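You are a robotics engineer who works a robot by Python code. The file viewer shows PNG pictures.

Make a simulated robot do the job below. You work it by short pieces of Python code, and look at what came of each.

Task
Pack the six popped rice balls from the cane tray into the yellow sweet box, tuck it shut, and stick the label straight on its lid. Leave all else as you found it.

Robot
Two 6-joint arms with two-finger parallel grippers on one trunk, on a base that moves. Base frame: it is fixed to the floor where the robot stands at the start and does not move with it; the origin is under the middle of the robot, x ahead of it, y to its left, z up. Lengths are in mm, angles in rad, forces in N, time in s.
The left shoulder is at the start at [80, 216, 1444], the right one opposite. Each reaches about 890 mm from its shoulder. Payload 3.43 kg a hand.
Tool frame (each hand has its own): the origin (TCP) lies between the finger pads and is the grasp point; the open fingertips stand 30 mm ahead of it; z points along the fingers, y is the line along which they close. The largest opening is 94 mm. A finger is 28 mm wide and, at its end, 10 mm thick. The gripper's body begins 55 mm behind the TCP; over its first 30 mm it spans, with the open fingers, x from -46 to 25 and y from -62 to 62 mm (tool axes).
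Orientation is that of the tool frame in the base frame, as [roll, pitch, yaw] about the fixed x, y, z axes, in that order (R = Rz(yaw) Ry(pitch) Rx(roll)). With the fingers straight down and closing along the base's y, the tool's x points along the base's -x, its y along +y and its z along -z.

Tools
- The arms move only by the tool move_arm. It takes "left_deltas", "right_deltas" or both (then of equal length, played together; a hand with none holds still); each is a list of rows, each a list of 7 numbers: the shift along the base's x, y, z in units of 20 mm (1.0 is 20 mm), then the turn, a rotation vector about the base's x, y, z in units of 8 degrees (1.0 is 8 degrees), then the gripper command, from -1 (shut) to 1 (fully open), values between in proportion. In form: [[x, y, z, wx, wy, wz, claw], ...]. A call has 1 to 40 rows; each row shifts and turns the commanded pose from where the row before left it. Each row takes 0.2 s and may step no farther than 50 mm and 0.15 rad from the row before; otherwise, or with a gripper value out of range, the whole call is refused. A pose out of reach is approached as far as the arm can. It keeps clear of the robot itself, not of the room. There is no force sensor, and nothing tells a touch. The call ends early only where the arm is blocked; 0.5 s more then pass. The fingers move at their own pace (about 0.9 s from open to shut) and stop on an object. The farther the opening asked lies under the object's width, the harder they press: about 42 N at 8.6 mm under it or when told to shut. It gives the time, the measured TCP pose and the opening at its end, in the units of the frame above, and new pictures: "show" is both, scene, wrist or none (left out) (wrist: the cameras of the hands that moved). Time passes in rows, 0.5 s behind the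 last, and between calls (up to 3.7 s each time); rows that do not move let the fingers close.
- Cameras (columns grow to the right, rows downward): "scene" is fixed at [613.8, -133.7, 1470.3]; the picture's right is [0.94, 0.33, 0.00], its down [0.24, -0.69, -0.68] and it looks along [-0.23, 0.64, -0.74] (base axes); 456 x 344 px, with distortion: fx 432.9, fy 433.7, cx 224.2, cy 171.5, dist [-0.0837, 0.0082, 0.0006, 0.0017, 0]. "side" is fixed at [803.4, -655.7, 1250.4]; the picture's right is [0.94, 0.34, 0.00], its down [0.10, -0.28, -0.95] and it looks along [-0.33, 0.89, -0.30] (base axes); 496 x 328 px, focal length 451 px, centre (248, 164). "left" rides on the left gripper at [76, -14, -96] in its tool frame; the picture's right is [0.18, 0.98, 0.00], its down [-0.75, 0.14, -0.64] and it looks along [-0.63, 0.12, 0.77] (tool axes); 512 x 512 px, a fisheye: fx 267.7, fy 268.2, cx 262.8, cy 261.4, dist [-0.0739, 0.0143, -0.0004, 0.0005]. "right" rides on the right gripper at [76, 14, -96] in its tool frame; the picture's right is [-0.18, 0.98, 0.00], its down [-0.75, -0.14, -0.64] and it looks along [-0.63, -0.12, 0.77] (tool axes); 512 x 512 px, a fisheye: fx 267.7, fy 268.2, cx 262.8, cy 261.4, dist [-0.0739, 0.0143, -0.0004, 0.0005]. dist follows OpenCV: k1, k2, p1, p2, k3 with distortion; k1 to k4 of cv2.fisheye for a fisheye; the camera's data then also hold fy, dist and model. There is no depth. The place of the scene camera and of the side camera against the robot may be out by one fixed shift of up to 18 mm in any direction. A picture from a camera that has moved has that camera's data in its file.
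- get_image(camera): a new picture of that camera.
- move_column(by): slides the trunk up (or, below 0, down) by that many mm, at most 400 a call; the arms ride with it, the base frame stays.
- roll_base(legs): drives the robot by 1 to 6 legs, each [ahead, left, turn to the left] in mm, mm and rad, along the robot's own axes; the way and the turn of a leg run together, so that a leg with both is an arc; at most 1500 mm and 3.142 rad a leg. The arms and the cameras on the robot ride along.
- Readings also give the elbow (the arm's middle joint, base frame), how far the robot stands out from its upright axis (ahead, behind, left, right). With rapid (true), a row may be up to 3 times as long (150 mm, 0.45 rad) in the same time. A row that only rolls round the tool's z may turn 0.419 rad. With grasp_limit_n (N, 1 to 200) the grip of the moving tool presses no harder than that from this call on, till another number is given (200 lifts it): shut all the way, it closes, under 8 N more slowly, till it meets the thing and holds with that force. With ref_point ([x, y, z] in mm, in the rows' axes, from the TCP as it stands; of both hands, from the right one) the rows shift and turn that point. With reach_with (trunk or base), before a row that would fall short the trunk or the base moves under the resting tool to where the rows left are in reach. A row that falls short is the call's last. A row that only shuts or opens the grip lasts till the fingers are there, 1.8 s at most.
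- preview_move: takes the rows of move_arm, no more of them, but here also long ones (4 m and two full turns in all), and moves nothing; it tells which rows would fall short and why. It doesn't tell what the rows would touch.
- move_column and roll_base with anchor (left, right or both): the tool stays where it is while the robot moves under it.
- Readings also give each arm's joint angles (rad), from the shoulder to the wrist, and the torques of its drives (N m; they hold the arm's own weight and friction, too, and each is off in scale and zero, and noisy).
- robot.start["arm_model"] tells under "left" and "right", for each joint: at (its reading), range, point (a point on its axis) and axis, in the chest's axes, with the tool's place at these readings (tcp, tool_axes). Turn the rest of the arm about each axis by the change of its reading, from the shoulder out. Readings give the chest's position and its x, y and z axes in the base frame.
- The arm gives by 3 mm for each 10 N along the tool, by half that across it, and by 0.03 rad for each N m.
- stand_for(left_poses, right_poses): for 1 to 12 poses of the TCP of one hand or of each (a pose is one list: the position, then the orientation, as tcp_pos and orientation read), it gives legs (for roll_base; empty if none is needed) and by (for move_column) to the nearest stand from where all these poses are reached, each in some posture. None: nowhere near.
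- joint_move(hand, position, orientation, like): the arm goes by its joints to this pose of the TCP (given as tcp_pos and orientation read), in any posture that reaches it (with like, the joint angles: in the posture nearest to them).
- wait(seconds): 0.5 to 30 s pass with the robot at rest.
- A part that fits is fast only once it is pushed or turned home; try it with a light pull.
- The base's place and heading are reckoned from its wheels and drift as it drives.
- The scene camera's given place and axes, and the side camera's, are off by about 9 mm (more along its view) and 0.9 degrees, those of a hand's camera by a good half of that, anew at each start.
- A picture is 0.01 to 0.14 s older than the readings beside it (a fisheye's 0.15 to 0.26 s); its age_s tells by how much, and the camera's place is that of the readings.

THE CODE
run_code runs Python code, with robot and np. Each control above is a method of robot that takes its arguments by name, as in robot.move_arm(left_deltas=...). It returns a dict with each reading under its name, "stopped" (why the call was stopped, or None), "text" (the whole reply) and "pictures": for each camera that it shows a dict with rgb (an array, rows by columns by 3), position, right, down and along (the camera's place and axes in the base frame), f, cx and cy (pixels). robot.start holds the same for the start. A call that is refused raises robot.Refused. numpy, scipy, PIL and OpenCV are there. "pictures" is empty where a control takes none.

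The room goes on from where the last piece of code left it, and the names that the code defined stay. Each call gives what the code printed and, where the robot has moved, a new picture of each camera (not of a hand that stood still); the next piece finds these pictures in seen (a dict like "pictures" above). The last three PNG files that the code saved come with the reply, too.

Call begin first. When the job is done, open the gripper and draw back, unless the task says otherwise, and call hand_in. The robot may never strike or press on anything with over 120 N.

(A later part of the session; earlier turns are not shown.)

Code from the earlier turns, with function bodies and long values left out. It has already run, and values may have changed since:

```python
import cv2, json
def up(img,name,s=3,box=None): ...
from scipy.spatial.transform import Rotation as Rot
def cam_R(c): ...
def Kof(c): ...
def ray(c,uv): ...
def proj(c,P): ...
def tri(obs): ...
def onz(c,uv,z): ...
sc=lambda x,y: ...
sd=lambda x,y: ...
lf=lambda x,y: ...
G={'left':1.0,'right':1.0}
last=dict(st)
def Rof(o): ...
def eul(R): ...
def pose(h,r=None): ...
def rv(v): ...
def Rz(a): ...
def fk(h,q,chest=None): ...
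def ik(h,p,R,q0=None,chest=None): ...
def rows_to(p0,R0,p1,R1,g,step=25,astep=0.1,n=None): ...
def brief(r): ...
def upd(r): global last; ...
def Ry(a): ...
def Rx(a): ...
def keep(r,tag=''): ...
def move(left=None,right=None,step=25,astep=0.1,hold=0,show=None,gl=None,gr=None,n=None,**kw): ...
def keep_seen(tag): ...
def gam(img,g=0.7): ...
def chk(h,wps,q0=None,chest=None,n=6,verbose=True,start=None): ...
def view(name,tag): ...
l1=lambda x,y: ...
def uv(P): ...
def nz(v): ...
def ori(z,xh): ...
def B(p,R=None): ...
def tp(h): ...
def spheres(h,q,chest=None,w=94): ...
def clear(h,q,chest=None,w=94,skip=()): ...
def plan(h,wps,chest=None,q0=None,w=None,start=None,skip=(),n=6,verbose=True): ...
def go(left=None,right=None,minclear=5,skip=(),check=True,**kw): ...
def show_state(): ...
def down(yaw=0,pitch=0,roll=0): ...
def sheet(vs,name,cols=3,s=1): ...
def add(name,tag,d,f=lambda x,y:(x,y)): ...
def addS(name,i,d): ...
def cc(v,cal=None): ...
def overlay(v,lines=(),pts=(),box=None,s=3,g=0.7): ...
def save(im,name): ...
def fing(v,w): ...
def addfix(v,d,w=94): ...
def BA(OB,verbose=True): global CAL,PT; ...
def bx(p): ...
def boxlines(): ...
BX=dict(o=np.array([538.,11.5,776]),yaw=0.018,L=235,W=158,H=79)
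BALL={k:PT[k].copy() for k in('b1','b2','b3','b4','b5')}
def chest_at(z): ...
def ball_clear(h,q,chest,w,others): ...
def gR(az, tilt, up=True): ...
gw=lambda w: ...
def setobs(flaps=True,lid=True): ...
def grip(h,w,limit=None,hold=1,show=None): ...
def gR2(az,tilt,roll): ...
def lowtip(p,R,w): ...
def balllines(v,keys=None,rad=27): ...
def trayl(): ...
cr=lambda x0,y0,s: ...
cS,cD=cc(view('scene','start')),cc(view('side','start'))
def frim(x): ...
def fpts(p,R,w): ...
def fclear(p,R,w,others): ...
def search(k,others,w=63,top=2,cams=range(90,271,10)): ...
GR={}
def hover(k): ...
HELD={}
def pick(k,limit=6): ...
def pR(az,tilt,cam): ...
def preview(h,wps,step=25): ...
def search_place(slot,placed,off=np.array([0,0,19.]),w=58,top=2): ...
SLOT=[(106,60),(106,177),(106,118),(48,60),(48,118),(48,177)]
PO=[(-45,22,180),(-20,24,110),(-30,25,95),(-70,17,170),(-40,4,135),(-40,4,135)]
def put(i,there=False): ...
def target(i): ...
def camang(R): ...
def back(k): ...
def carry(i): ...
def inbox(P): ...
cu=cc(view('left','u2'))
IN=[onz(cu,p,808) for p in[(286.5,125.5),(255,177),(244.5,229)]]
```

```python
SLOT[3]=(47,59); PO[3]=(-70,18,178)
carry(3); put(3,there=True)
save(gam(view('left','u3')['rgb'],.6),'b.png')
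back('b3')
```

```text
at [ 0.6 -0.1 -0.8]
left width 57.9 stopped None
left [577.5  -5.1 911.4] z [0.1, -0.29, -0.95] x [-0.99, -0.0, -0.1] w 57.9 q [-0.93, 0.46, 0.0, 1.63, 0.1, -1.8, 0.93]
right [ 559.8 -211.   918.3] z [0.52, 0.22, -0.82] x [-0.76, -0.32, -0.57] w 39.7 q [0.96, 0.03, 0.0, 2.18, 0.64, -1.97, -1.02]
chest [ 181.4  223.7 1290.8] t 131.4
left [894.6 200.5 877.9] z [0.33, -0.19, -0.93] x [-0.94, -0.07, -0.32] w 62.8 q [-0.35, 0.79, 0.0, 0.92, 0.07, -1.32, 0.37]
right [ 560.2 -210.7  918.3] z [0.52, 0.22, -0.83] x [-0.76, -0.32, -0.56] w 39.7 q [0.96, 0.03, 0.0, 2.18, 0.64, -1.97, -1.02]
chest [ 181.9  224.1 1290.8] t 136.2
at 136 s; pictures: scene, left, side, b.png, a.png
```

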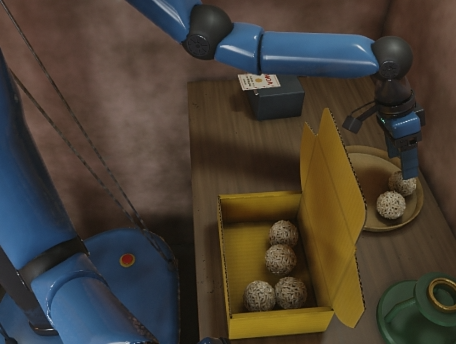

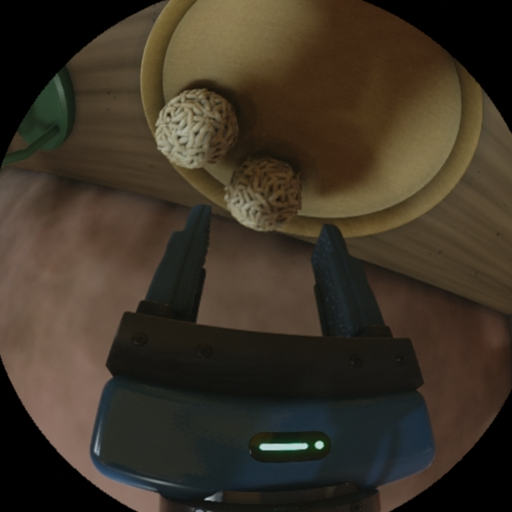

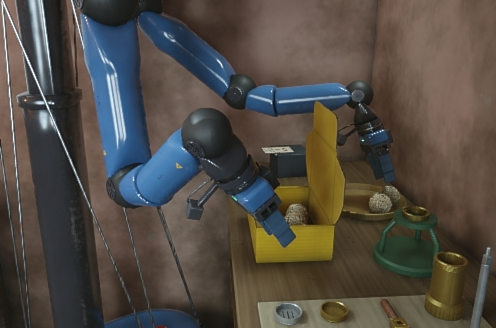

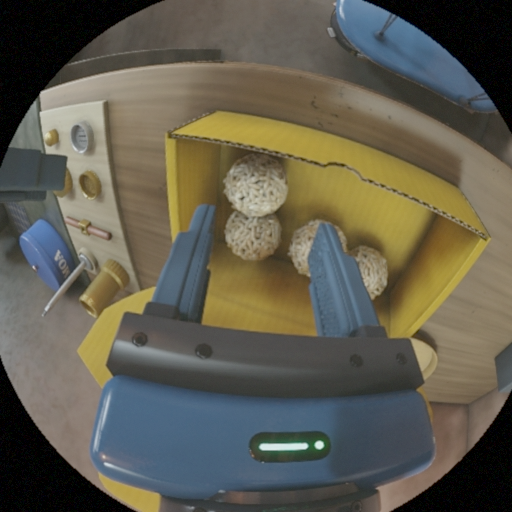

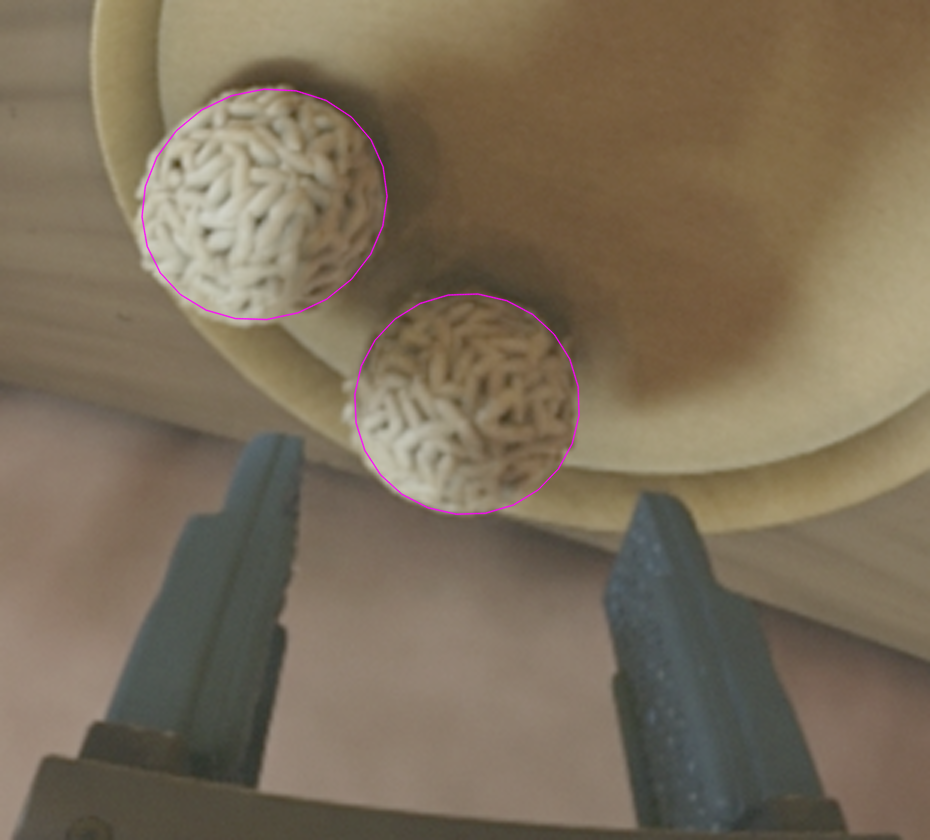

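```python
p,R=GR['b3']
print([round(np.linalg.norm(fpts(p-R[:,2]*s,R,63)-BALL['b2'],axis=1).min()-27,1) for s in range(0,56,6)])
cu=cc(view('left','u3'))
IN=IN+[onz(cu,(256,185),808)]
print(inbox(IN[-1]),inbox(onz(cu,(253,233),808)),inbox(onz(cS,(260.5,295.5),808)))
for s_ in [(56,181),(60,180),(46,120),(44,122)]: search_place(s_,IN,off=np.array([4,0,19.]),top=1)
for s_ in [(46,119),(44,120)]: search_place(s_,IN+[bx((58,181,32))],top=1)
```

```text
[np.float64(8.6), np.float64(8.6), np.float64(8.7), np.float64(8.8), np.float64(10.0), np.float64(12.0), np.float64(14.8), np.float64(18.2), np.float64(22.2), np.float64(26.5)]
[55.7 55.3 32. ] [108.2  58.9  32. ] [56.9 55.8 32. ]
(56, 181) [2.0, 0.0, 0.0, 135.0, 4.4, 2.2] ('body', 'flaps') 18 [-0.83, 0.41, 0.0, 1.47, -0.0, -1.88, 0.03]
(60, 180) [0.6, 0.0, 0.0, 135.0, 0.7, 3.2] ('body', 'flaps') 14 [-0.82, 0.42, 0.0, 1.45, -0.0, -1.87, 0.03]
(46, 120) [0.9, -70.0, 30.0, 150.0, 1.0, 3.3] ('body', 'bL') 7 [-0.83, 0.21, 0.0, 1.66, 0.2, -1.39, 0.38]
(44, 122) [3.0, 0.0, 0.0, 150.0, 3.1, 7.2] ('body', 'bfront') 27 [-0.92, 0.52, 0.0, 1.29, -0.0, -1.81, 0.38]
(46, 119) [-1.9, 0.0, 0.0, 225.0, -1.6, -0.7] ('body', 'bfront') 27 [-0.92, 0.52, 0.0, 1.29, -0.0, -1.81, 1.69]
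(44, 120) [-1.7, -70.0, 24.0, 210.0, -1.4, -0.5] ('body', 'bfront') 0 [-0.86, 0.26, 0.0, 1.63, 0.15, -1.5, 1.37]
at 136 s; pictures: none, as the robot has not moved
```

```python
SLOT[4]=(44,121); PO[4]=(-60,3,152)
pick('b3'); assert 46<last['left_gripper_width']<58
carry(4); put(4,there=True)
save(gam(view('left','u4')['rgb'],.6),'b.png')
back('b2')
```

```text
at [-0.5 -0.1 -0.6] off [ 3.4  0.  18.6]
left width 51.7 stopped None
left width 51.7 stopped None
left [909.  192.  886.4] z [0.33, -0.19, -0.93] x [-0.95, -0.07, -0.32] w 51.7 q [-0.36, 0.87, 0.0, 0.8, 0.07, -1.28, 0.37]
right [ 560.1 -211.2  918.2] z [0.52, 0.22, -0.82] x [-0.76, -0.32, -0.57] w 39.7 q [0.96, 0.03, 0.0, 2.18, 0.64, -1.97, -1.02]
chest [ 182.1  224.8 1290.6] t 141.5
off target left [-0.9  2.6 -1.7] 0.003
off target left [ 1.9 -1.2 -1.6] 0.009
at [-1.6 -0.4  1.9]
left width 58.8 stopped None
left [582.3  27.5 910.2] z [0.17, -0.21, -0.96] x [-0.87, 0.43, -0.25] w 58.8 q [-0.92, 0.41, 0.0, 1.71, -0.0, -1.84, 0.43]
right [ 559.9 -211.3  918.2] z [0.52, 0.22, -0.82] x [-0.76, -0.32, -0.57] w 39.7 q [0.96, 0.03, 0.0, 2.18, 0.64, -1.97, -1.02]
chest [ 181.7  224.3 1289.9] t 151.6
left [853.5 167.5 870.9] z [0.27, -0.46, -0.85] x [-0.24, 0.82, -0.52] w 63.0 q [-0.33, 0.66, 0.0, 1.09, 0.37, -1.33, -0.95]
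right [ 559.8 -210.8  918.5] z [0.52, 0.22, -0.83] x [-0.76, -0.32, -0.56] w 39.7 q [0.96, 0.03, 0.0, 2.18, 0.64, -1.97, -1.02]
chest [ 181.4  225.  1289.9] t 157.5
at 157 s; pictures: scene, left, side, b.png, a.png
```

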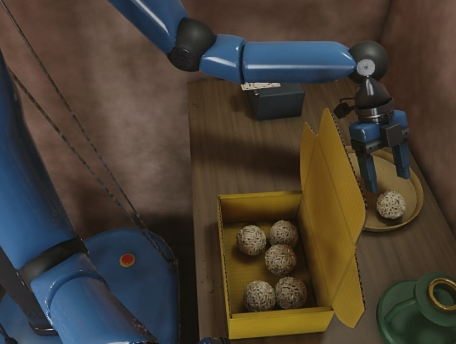

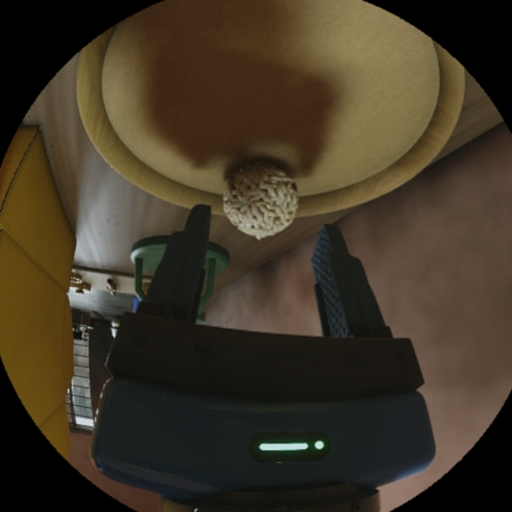

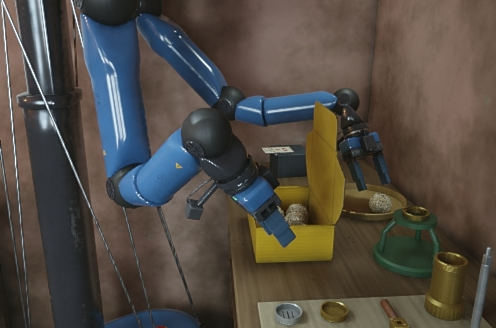

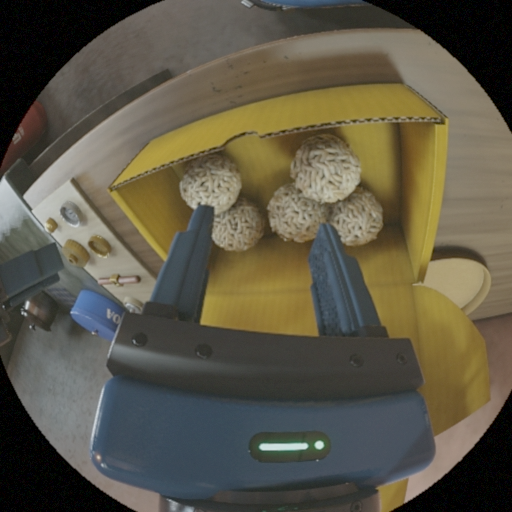

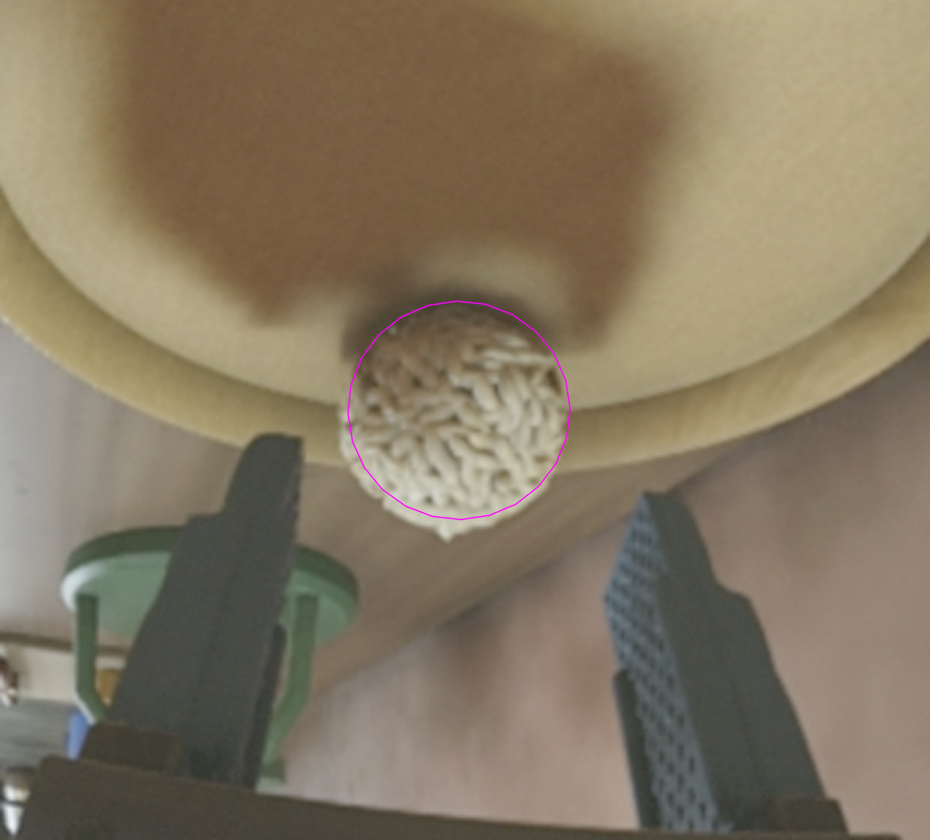

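```python
cu=cc(view('left','u4'))
IN=[onz(cu,p,809) for p in[(211,183),(238,224),(298,213),(326.5,168),(355,216)]]
print([inbox(p) for p in IN],inbox(onz(cS,(251.5,240),809)))
BALL['b2']=BALL['b2']+[0.5,-1,2.5]; p,R=GR['b2']; GR['b2']=(p+[0.5,-1,2.5],R)
pick('b2'); assert 46<last['left_gripper_width']<58
for s_ in [(44,106),(40,107),(36,107),(46,107)]:
    try: search_place(s_,IN,off=HELD['off'],top=1)
    except IndexError: print(s_,'none')
```

```text
[array([51.5, 55.9, 33. ]), array([103.4,  60.5,  33. ]), array([100. , 120.4,  33. ]), array([ 57.5, 153.6,  33. ]), array([110.8, 170.7,  33. ])] [ 55.7 163.2  33. ]
at [ 0.7 -1.5 -0.6] off [ 1.1  0.  17.6]
left width 50.5 stopped None
left width 50.4 stopped None
left [864.2 147.9 881.2] z [0.26, -0.46, -0.85] x [-0.24, 0.82, -0.52] w 50.4 q [-0.36, 0.72, 0.0, 1.0, 0.36, -1.3, -0.93]
right [ 559.9 -211.1  918.3] z [0.52, 0.22, -0.82] x [-0.76, -0.32, -0.57] w 39.7 q [0.96, 0.03, 0.0, 2.18, 0.64, -1.97, -1.02]
chest [ 181.6  224.5 1289.9] t 164.8
(44, 106) none
(40, 107) none
(36, 107) none
(46, 107) none
at 165 s; pictures: scene, left, side
```

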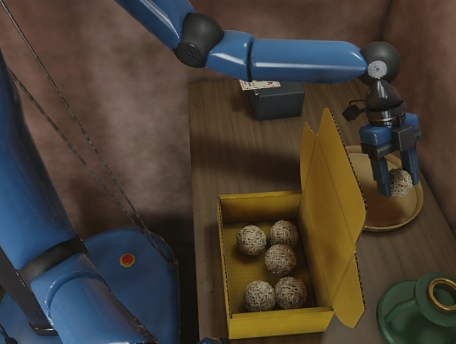

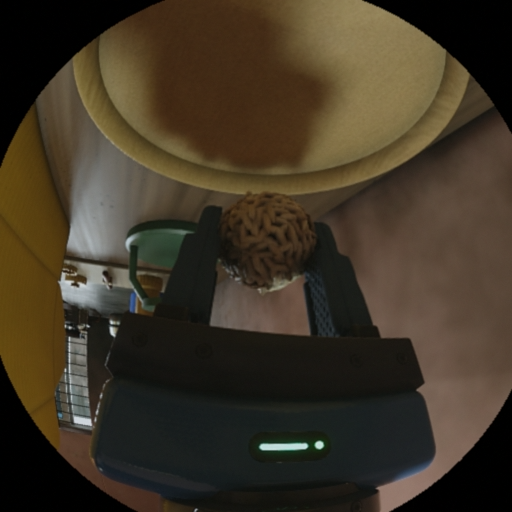

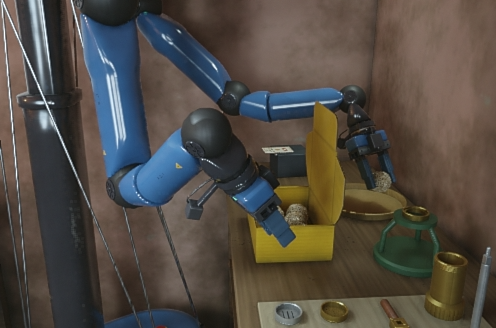

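```python
p0,R0=tp('left')
go(left=[([p0[0]-10,260,910],R0),([745,310,915],pR(-25,28,135))],minclear=10,step=30)
Rn=down(0.02,0.25)
a=bx((47,106,0)); a[2]=838; 
w=[([570,-120,925],down(0.2,0.5)),([575,a[1],905],down(0.02,0.4))]
G['right']=-1
plan('right',w+[(a,Rn)],w=1); 
r=go(right=w,hold=1,minclear=0,show='both',grasp_limit_n=10); keep(r,'n0'); show_state()
v=view('right','n0'); cu=cc(v); save(overlay(v,boxlines(),pts=IN+[a+Rn[:,2]*30],s=2),'a.png')
```

```text
right 0 [0.63, -0.12, 0.0, 2.4, 0.38, -1.9, -0.63] [('finger/bR', 41), ('finger/bfront', 49), ('finger/flaps', 90)]
right 1 [0.02, -0.22, 0.0, 2.45, 0.01, -1.83, -0.02] [('finger/bR', 31), ('finger/bfront', 34), ('finger/flaps', 87)]
right 2 [0.01, -0.18, 0.0, 2.22, 0.01, -1.79, -0.02] [('finger/bfront', 19), ('finger/table', 30), ('body/bfront', 33)]
ik err 0.0
left [746.1 309.8 914. ] z [0.43, -0.2, -0.88] x [-0.58, 0.69, -0.44] w 50.4 q [-0.24, 0.25, 0.0, 1.92, 0.1, -1.68, -0.57]
right [575.   10.4 904.5] z [0.39, 0.01, -0.92] x [-0.92, -0.02, -0.39] w 0.3 q [0.02, -0.22, 0.0, 2.45, 0.01, -1.83, -0.02]
chest [ 181.9  224.3 1290.2] t 169.9
at 170 s; pictures: scene, right, left, side, a.png
```

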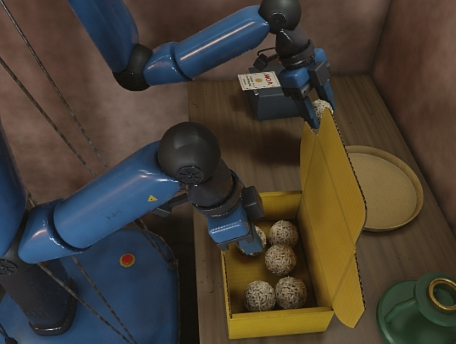

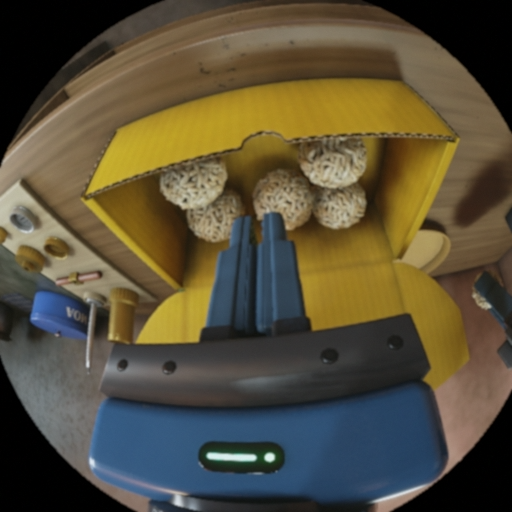

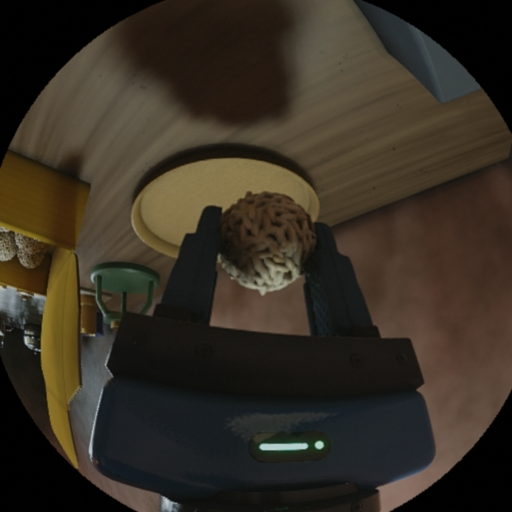

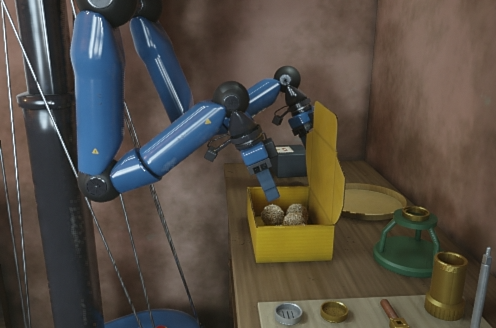

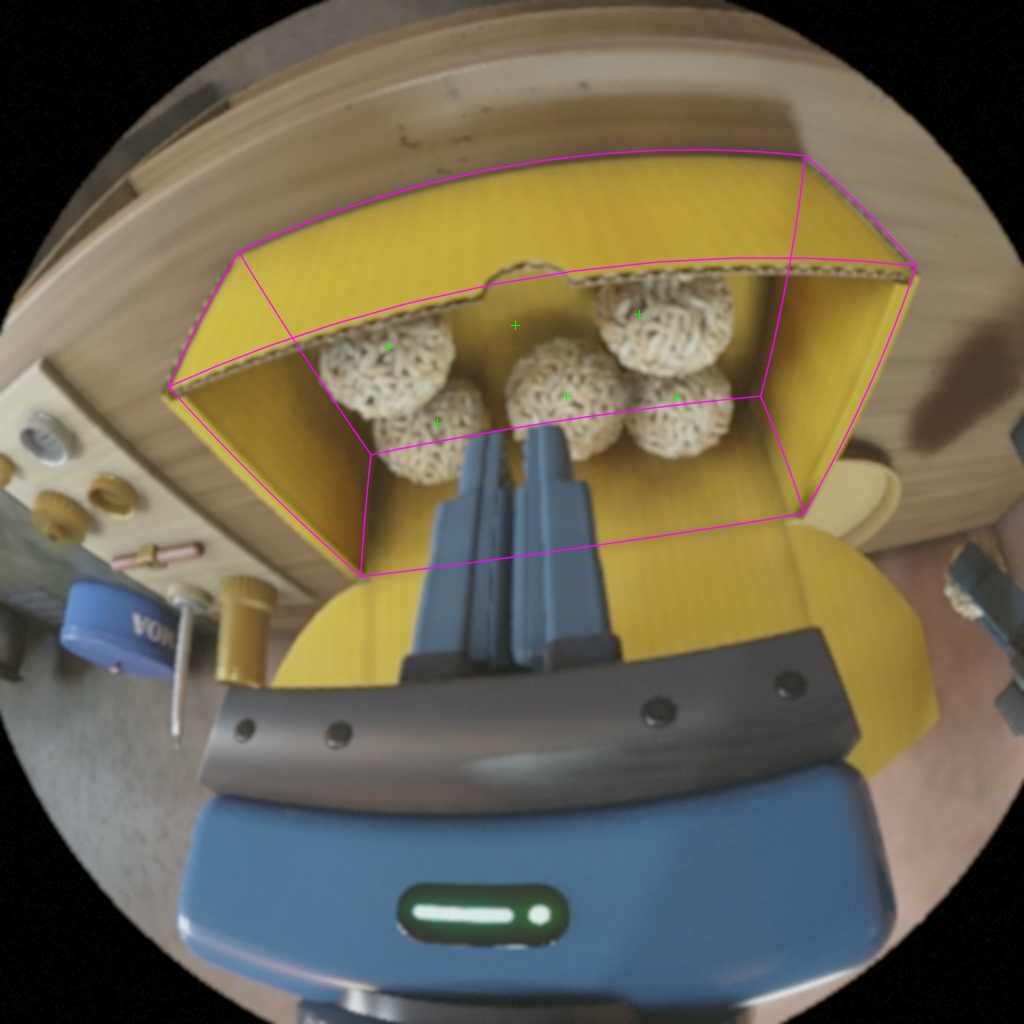

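```python
a=bx((42,110,0)); a[2]=836; b=bx((42,141,0)); b[2]=836
go(right=(a,Rn),minclear=0,step=15)
go(right=(b,Rn),minclear=0,step=4,hold=2)
r=go(right=[(b+[0,-8,0],Rn),([575,b[1]-25,905],down(0.02,0.4))],minclear=0,step=15,hold=3,show='both'); keep(r,'n1')
r=go(right=[([570,-120,925],down(0.2,0.5)),([560,-210,920],down(0.4,0.6))],minclear=0,step=30)
v=view('right','n1'); save(overlay(v,boxlines(),pts=IN,s=2),'a.png')
```

```text
at 178 s; pictures: scene, right, side, a.png
```

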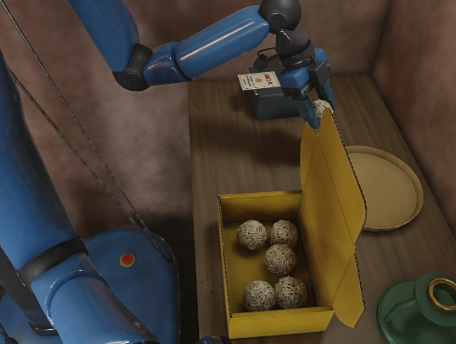

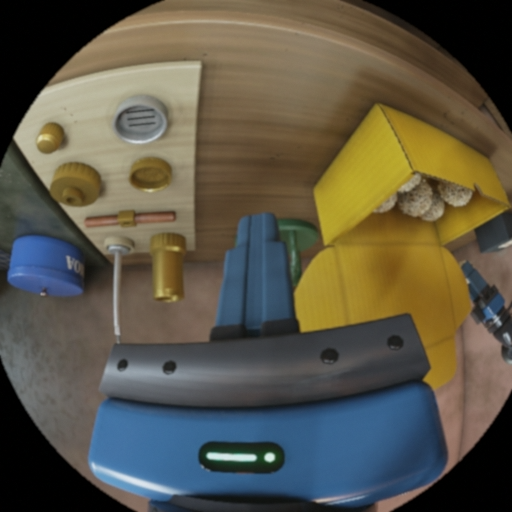

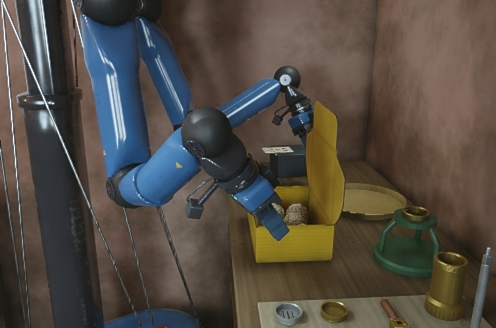

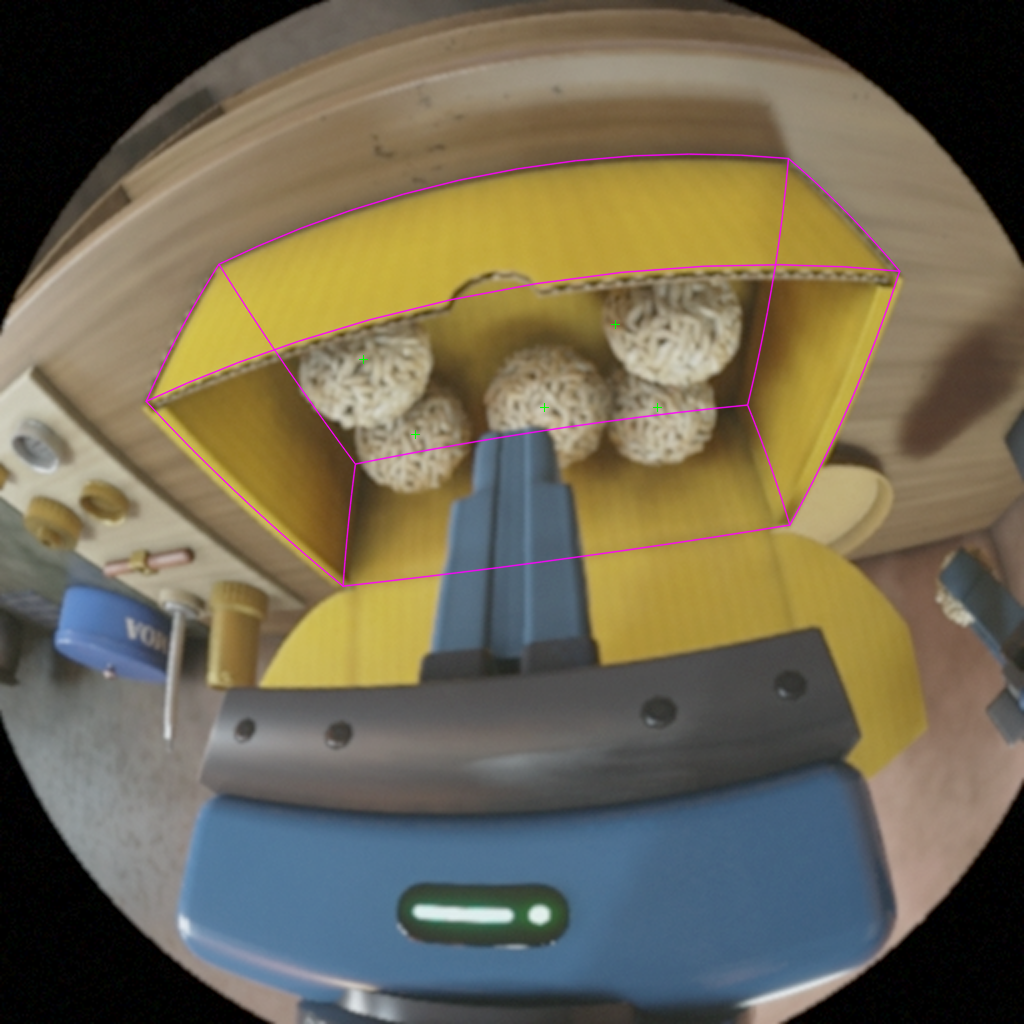

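```python
cu=cc(view('right','n1'))
IN=[onz(cu,lf(*p),809) for p in[(365,365),(411,437),(547,407),(673,320),(661,412)]]
print([inbox(p) for p in IN],inbox(onz(cS,(252.5,234.5),809)))
for s_ in [(44,114),(42,114),(46,114)]:
    try: c,o=search_place(s_,IN,off=HELD['off'],top=2,w=56)
    except IndexError: print(s_,'none')
```

```text
[array([54.8, 55.4, 33. ]), array([104.8,  57.8,  33. ]), array([100.5, 121.7,  33. ]), array([ 58.7, 176.4,  33. ]), array([114.9, 173. ,  33. ])] [ 59.  174.7  33. ]
(44, 114) [-2.8, 0.0, 0.0, 225.0, -2.5, -1.2] ('body', 'bfront') 26 [-0.93, 0.53, 0.0, 1.27, 0.0, -1.8, 1.7]
(42, 114) none
(46, 114) [-2.2, 0.0, 0.0, 225.0, -1.9, 0.8] ('body', 'bfront') 26 [-0.92, 0.53, 0.0, 1.26, 0.0, -1.79, 1.7]
(46, 114) [-3.2, -70.0, 10.0, 225.0, -2.9, -1.9] ('body', 'bfront') 17 [-0.9, 0.42, 0.0, 1.44, 0.06, -1.69, 1.68]
at 178 s; pictures: none, as the robot has not moved
```

```python
res=[]
for x in(42,44,46,48):
  for y in range(110,125,2):
    for cam in list(range(115,161,5))+list(range(200,246,5)):
        R=pR(0,0,cam); c=bx((x,y,34)); p=c-R@HELD['off']; P=np.vstack([fpts(p-R[:,2]*s,R,51) for s in(0,6,12)]); Pb=(P-BX['o'])@Rz(BX['yaw'])
        d=min(np.linalg.norm(P-b,axis=1).min()-26 for b in IN); db=min(np.linalg.norm(c-b)-52 for b in IN)
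        res.append((round(min(d,db,Pb[Pb[:,2]<82][:,0].min()-4),1),x,y,cam,round(d,1)))
res.sort(reverse=True); print(res[:4])
SLOT[5]=res[0][1:3]; PO[5]=(0,0,res[0][3])
p,R,up_,Ru,c=target(5); cam=PO[5][2]
r=go(left=[([625,275,915],pR(-25,30,(135+cam)/2)),([600,150,915],pR(-35,28,cam)),(up_,Ru)],minclear=10,step=30,astep=0.12,hold=1)
put(5,there=True)
save(gam(view('left','d5')['rgb'],.6),'b.png')
```

```text
[(np.float64(2.6), 44, 122, 220, np.float64(2.7)), (np.float64(2.3), 46, 120, 220, np.float64(2.3)), (np.float64(2.1), 42, 124, 215, np.float64(2.1)), (np.float64(2.0), 42, 122, 215, np.float64(2.0))]
off target left [ 1.  -2.1 -1.5] 0.003
at [-0.3  0.2  0.7]
left width 57.3 stopped None
left [582.   26.9 911.8] z [0.17, -0.21, -0.96] x [-0.77, -0.64, 0.0] w 57.3 q [-0.92, 0.41, 0.0, 1.71, -0.01, -1.85, 1.61]
right [ 559.2 -209.2  919.7] z [0.52, 0.22, -0.82] x [-0.76, -0.32, -0.57] w 0.3 q [0.96, 0.03, 0.0, 2.18, 0.65, -1.97, -1.01]
chest [ 181.6  223.9 1290.8] t 186.6
at 187 s; pictures: scene, left, side, b.png
```

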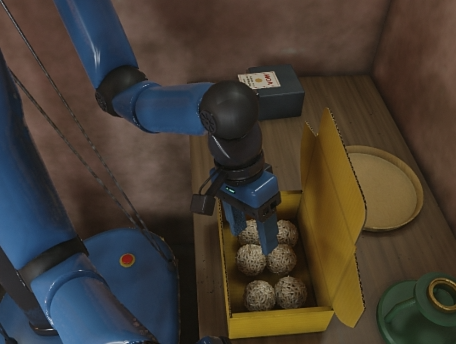

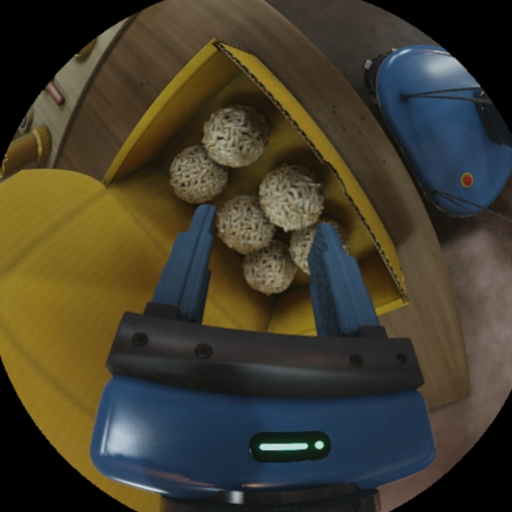

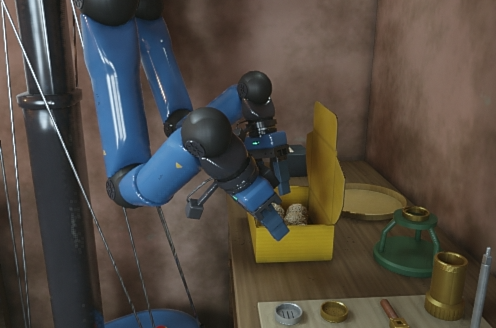

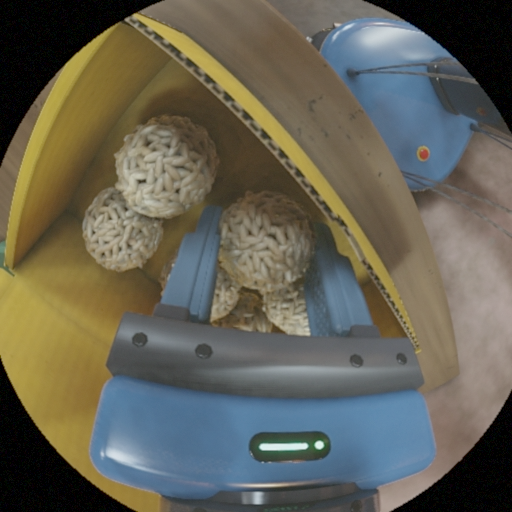

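```python
go(left=[([600,150,925],pR(-35,28,190)),([600,340,950],down(-0.4,0.55))],step=30,astep=0.12)
r=upd(robot.move_column(by=150,anchor='both')); print(r['stopped']); show_state()
pw=bx((62,5,79)); Rw=down(BX['yaw'],0.0)
go(right=([pw[0]-5,pw[1],915],down(BX['yaw'],0.05)),gr=gw(32),hold=2,skip=(('finger','bR'),),astep=0.12)
go(right=([pw[0],pw[1],858],Rw),skip=('bR',),step=15)
grip('right',0,limit=10,hold=3)
p,R=tp('right'); print(p)
def smooth(h,p1,R1=None,n=25,**kw):
    p0,R0=tp(h); R1=R0 if R1 is None else R1; w=Rot.from_matrix(R1@R0.T).as_rotvec()
    S_=[(1-np.cos(np.pi*(i+1)/n))/2 for i in range(n)]
    return move(**{h:[B(p0+(np.array(p1)-p0)*s,rv(w*s)@R0) for s in S_]},n=1,**kw)
assert 8<last['right_gripper_width']<16
r=smooth('right',p+[-1,108,0.3],n=30,hold=1)
grip('right',30)
p,R=tp('right')
r=go(right=[(p+[0,0,60],R),([570,-50,990],down(0.3,0.25))],check=False,hold=2,show='both'); keep(r,'k0')
BX['o']=BX['o']+[-1,108,0]; setobs()
save(overlay(view('right','k0'),boxlines(),s=2),'a.png'); show_state()
```

```text
off target left [ 3.  -0.5 -0.7] 0.007
None
left [602.6 339.7 948.7] z [0.48, -0.21, -0.85] x [-0.79, 0.34, -0.52] w 57.3 q [-0.25, -0.28, 0.0, 2.1, 0.09, -1.28, -0.17]
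right [ 559.8 -209.4  918.7] z [0.52, 0.22, -0.82] x [-0.76, -0.32, -0.57] w 0.3 q [0.96, -0.09, 0.0, 1.81, 0.59, -1.57, -1.3]
chest [ 181.2  224.9 1440. ] t 192.3
off target right [ 0.2 -0.4  2.6] 0.006
right width 13.9 stopped None
[603.4 -88.7 857.9]
off target right [-0.4 -2.6 -1.8] 0.002
right width 29.7 stopped None
left [601.7 340.6 948.4] z [0.48, -0.21, -0.85] x [-0.79, 0.34, -0.52] w 57.3 q [-0.25, -0.28, 0.0, 2.1, 0.09, -1.28, -0.17]
right [570.1 -49.5 990.7] z [0.24, 0.07, -0.97] x [-0.93, -0.29, -0.25] w 29.7 q [0.29, -0.19, 0.0, 2.24, 0.14, -1.83, -0.53]
chest [ 181.7  225.2 1440. ] t 207.0
at 207 s; pictures: scene, right, left, side, a.png
```

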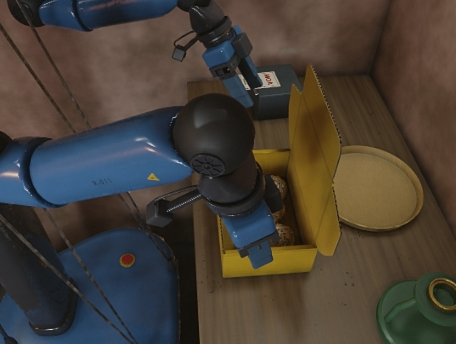

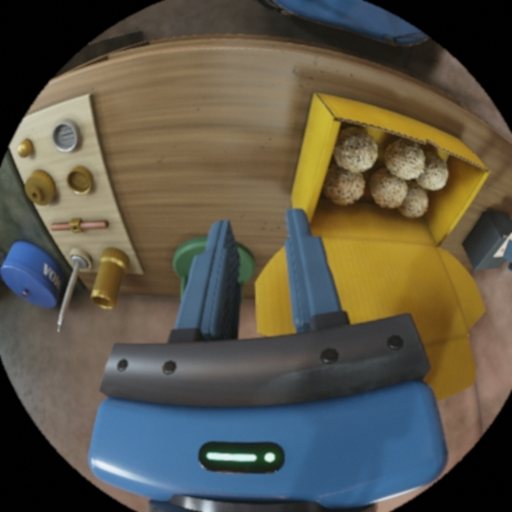

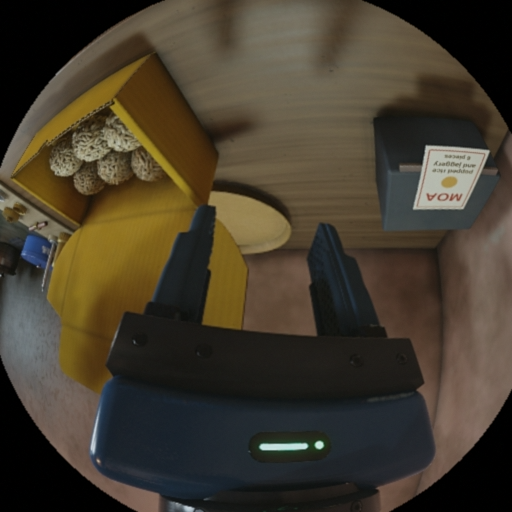

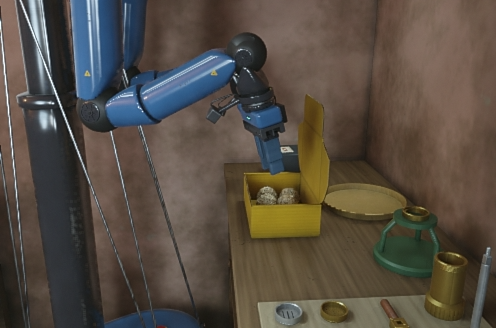

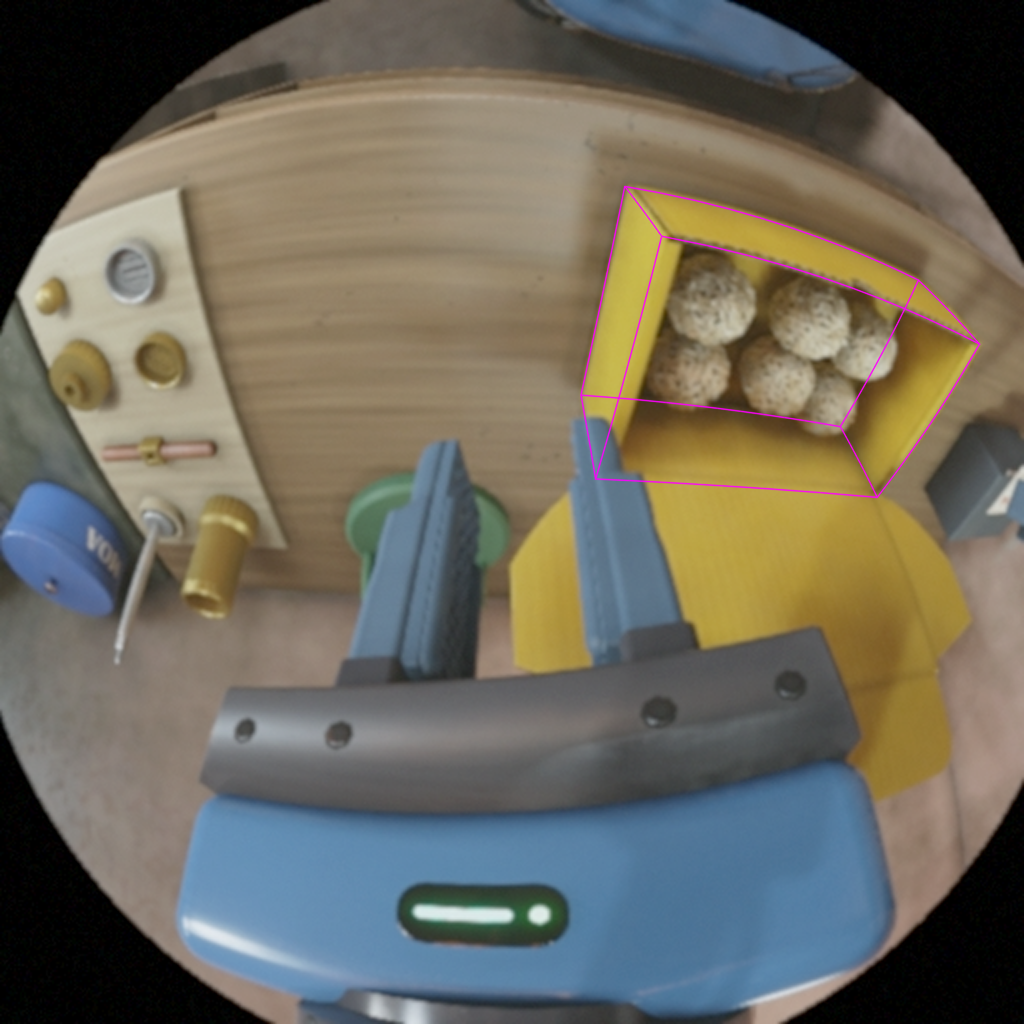

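```python
def rect(v,O,ex,ey,xr,yr,s=3,grid=20,g=0.6):
    c=cc(v); xs=np.arange(xr[0],xr[1],np.sign(xr[1]-xr[0])/s); ys=np.arange(yr[0],yr[1],np.sign(yr[1]-yr[0])/s)
    X,Y=np.meshgrid(xs,ys); P=np.array(O)+X[...,None]*np.array(ex)+Y[...,None]*np.array(ey)
    q=proj(c,P.reshape(-1,3)).reshape(X.shape+(2,)).astype(np.float32)
    im=cv2.remap(gam(v['rgb'],g),q[...,0],q[...,1],cv2.INTER_CUBIC).copy()
    if grid:
        for x in range(int(np.ceil(min(xr)/grid)*grid),int(max(xr)),grid):
            i=int(round(abs(x-xr[0])*s)); 
            if i<im.shape[1]: im[::6,i]=(255,0,255); cv2.putText(im,str(x),(i-10,12),0,0.38,(255,255,255),1)
        for y in range(int(np.ceil(min(yr)/grid)*grid),int(max(yr)),grid):
            j=int(round(abs(y-yr[0])*s)); 
            if j<im.shape[0]: im[j,::6]=(255,0,255); cv2.putText(im,str(y),(0,j+4),0,0.38,(255,255,255),1)
    return im
BX0=dict(o=np.array([538.,11.5,776]),yaw=0.018)
O0=BX0['o']+Rz(.018)@np.array([155,0,0]); ey_=Rz(.018)@np.array([0,1,0])
ims=[rect(view(n,t),O0,ey_,[0,0,1],(320,-80),(310,60),s=2.4) for n,t in(('right','s1'),('left','c4'),('right','c0'),('left','s1'))]
save(np.vstack([np.hstack(ims[:2]),np.hstack(ims[2:])]),'a.png')
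```

```text
at 207 s; pictures: a.png
```

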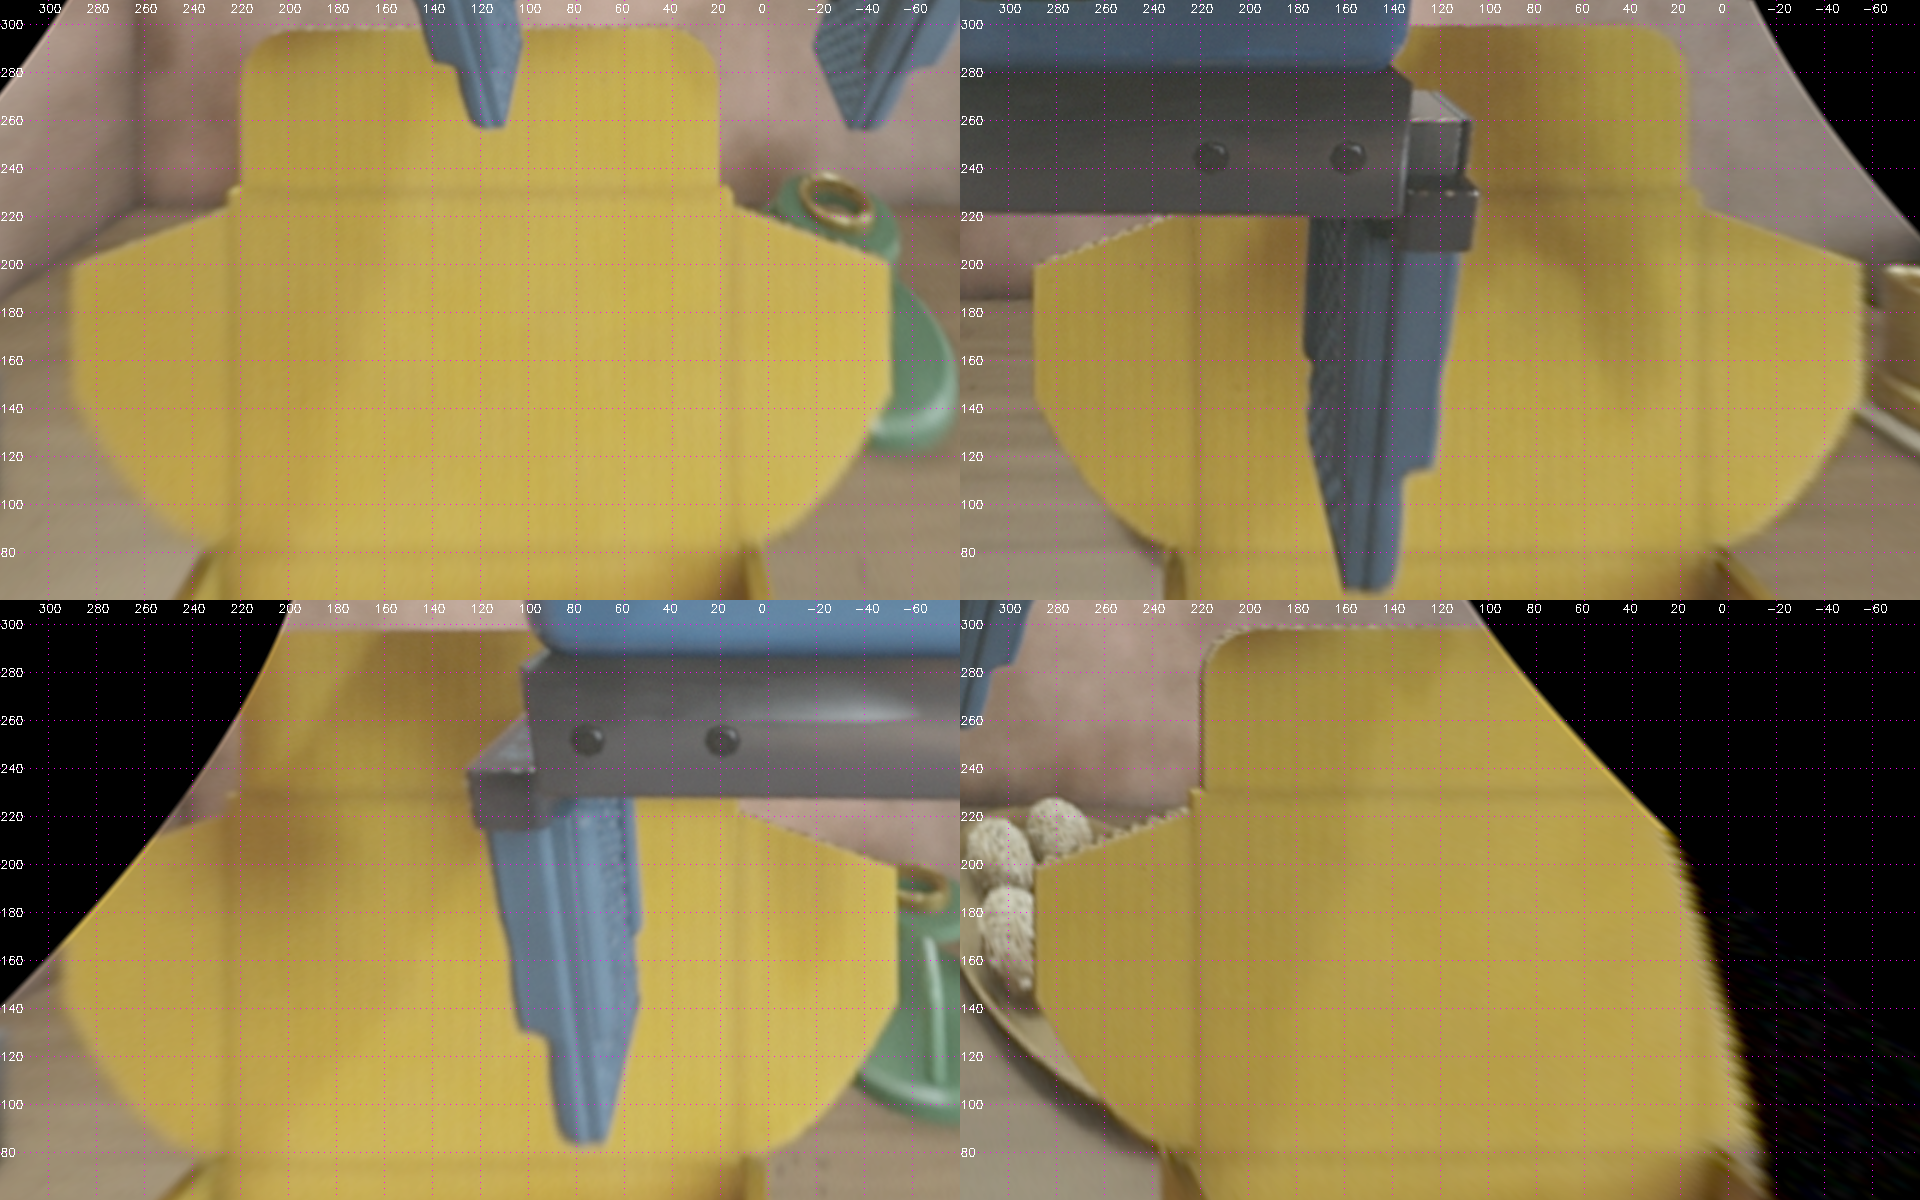

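```python
HX,HZ=156.,80.
def lidT(al):
    """axes of the lid in the box frame: es along lid, en inward normal"""
    return np.array([-np.sin(al),0,np.cos(al)]),np.array([-np.cos(al),0,-np.sin(al)])
FO=[(0,2),(10,3),(28,13),(45,31),(58,50),(66,66),(66,120),(0,145)]
def flapF(sg,ph,al):
    es,en=lidT(al); return np.array([HX,118+sg*105,HZ]),np.cos(ph)*np.array([0,sg,0])+np.sin(ph)*en,es
def lidlines(al,phL,phR,pt):
    al,phL,phR,pt=np.radians([al,phL,phR,pt]); es,en=lidT(al); H=np.array([HX,0,HZ]); ey=np.array([0,1.,0]); out=[]
    out.append([bx(H+ey*y+es*s) for y,s in[(13,0),(13,150.5),(223,150.5),(223,0),(13,0)]])
    et=np.cos(pt)*es+np.sin(pt)*en
    out.append([bx(H+es*150.5+ey*y+et*t) for y,t in[(18,0),(18,50),(23,63),(36,68),(201,68),(214,63),(219,50),(219,0)]])
    for sg,ph in((1,phL),(-1,phR)):
        o,ed,_=flapF(sg,ph,al); out.append([bx(o+ed*d+es*s) for d,s in FO])
    return out
def fork(sg,ph,al=0,be=35,d0=48,s0=118,back=0,n0=0):
    o,ed,es=flapF(sg,np.radians(ph),np.radians(al)); be=np.radians(be); Rb=Rz(BX['yaw'])
    z=-(np.cos(be)*es+np.sin(be)*ed); x=np.cos(be)*ed-np.sin(be)*es
    nin=sg*np.cross(es,ed)  # direction in which the flap moves when it folds
    return bx(o+ed*d0+es*s0-z*back+nin*n0),ori(Rb@z,Rb@x)
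SK=('lid','flaps')
for h,sg in(('left',1),('right',-1)):
    plan(h,[fork(sg,0,back=70),fork(sg,0),fork(sg,35),fork(sg,70),fork(sg,100),fork(sg,95,25),fork(sg,95,45)],skip=SK,w=8)
```

```text
left 0 [-0.01, 0.25, 0.0, 1.76, 0.66, -1.92, -1.3] [('upper/wallL', 88), ('fore/wallL', 96), ('finger/disp', 105)]
left 1 [-0.1, 0.22, 0.0, 1.62, 0.62, -1.73, -1.33] [('finger/bL', 92), ('finger/bback', 92), ('upper/wallL', 94)]
left 2 [-0.22, -0.02, 0.0, 1.91, 0.4, -1.42, -0.7] [('finger/bL', 89), ('finger/bback', 92), ('upper/wallL', 94)]
left 3 [-0.51, -0.1, 0.0, 1.99, -0.1, -1.29, 0.17] [('finger/bL', 88), ('finger/bback', 92), ('upper/wallL', 94)]
left 4 [-0.73, 0.02, 0.0, 1.86, -0.47, -1.49, 0.85] [('finger/bL', 88), ('finger/bback', 94), ('upper/wallL', 94)]
left 5 [-0.95, -0.22, 0.0, 1.8, -0.97, -1.11, 1.3] [('upper/wallL', 61), ('finger/bL', 61), ('fore/wallL', 69)]
left 6 [-1.11, -0.2, 0.0, 1.45, -1.52, -1.14, 1.91] [('finger/bL', 31), ('finger/bfront', 37), ('body/bfront', 45)]
ik err 0.0
right 0 [0.42, 0.32, 0.0, 1.61, 0.67, -2.01, -1.7] [('finger/green', 97), ('finger/bR', 123), ('finger/bfront', 129)]
right 1 [0.34, 0.3, 0.0, 1.51, 0.62, -1.96, -1.72] [('finger/green', 84), ('finger/bR', 91), ('finger/bback', 92)]
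right 2 [0.35, 0.02, 0.0, 1.86, 0.59, -1.69, -1.19] [('finger/green', 86), ('finger/bR', 89), ('finger/bback', 91)]
right 3 [0.16, -0.19, 0.0, 2.08, 0.3, -1.35, -0.5] [('finger/bR', 88), ('finger/bback', 91), ('finger/green', 101)]
right 4 [-0.15, -0.22, 0.0, 2.11, -0.19, -1.3, 0.31] [('finger/bR', 88), ('finger/bback', 93), ('finger/green', 122)]
right 5 [-0.15, -0.53, 0.0, 2.02, -0.39, -0.48, 0.49] [('finger/bR', 61), ('cam/bfront', 70), ('cam/bR', 76)]
right 6 [-0.21, -0.54, 0.0, 1.67, -2.35, -0.36, 2.5] [('finger/bR', 31), ('finger/bfront', 38), ('body/bfront', 43)]
ik err 25.8
at 207 s; pictures: none, as the robot has not moved
```

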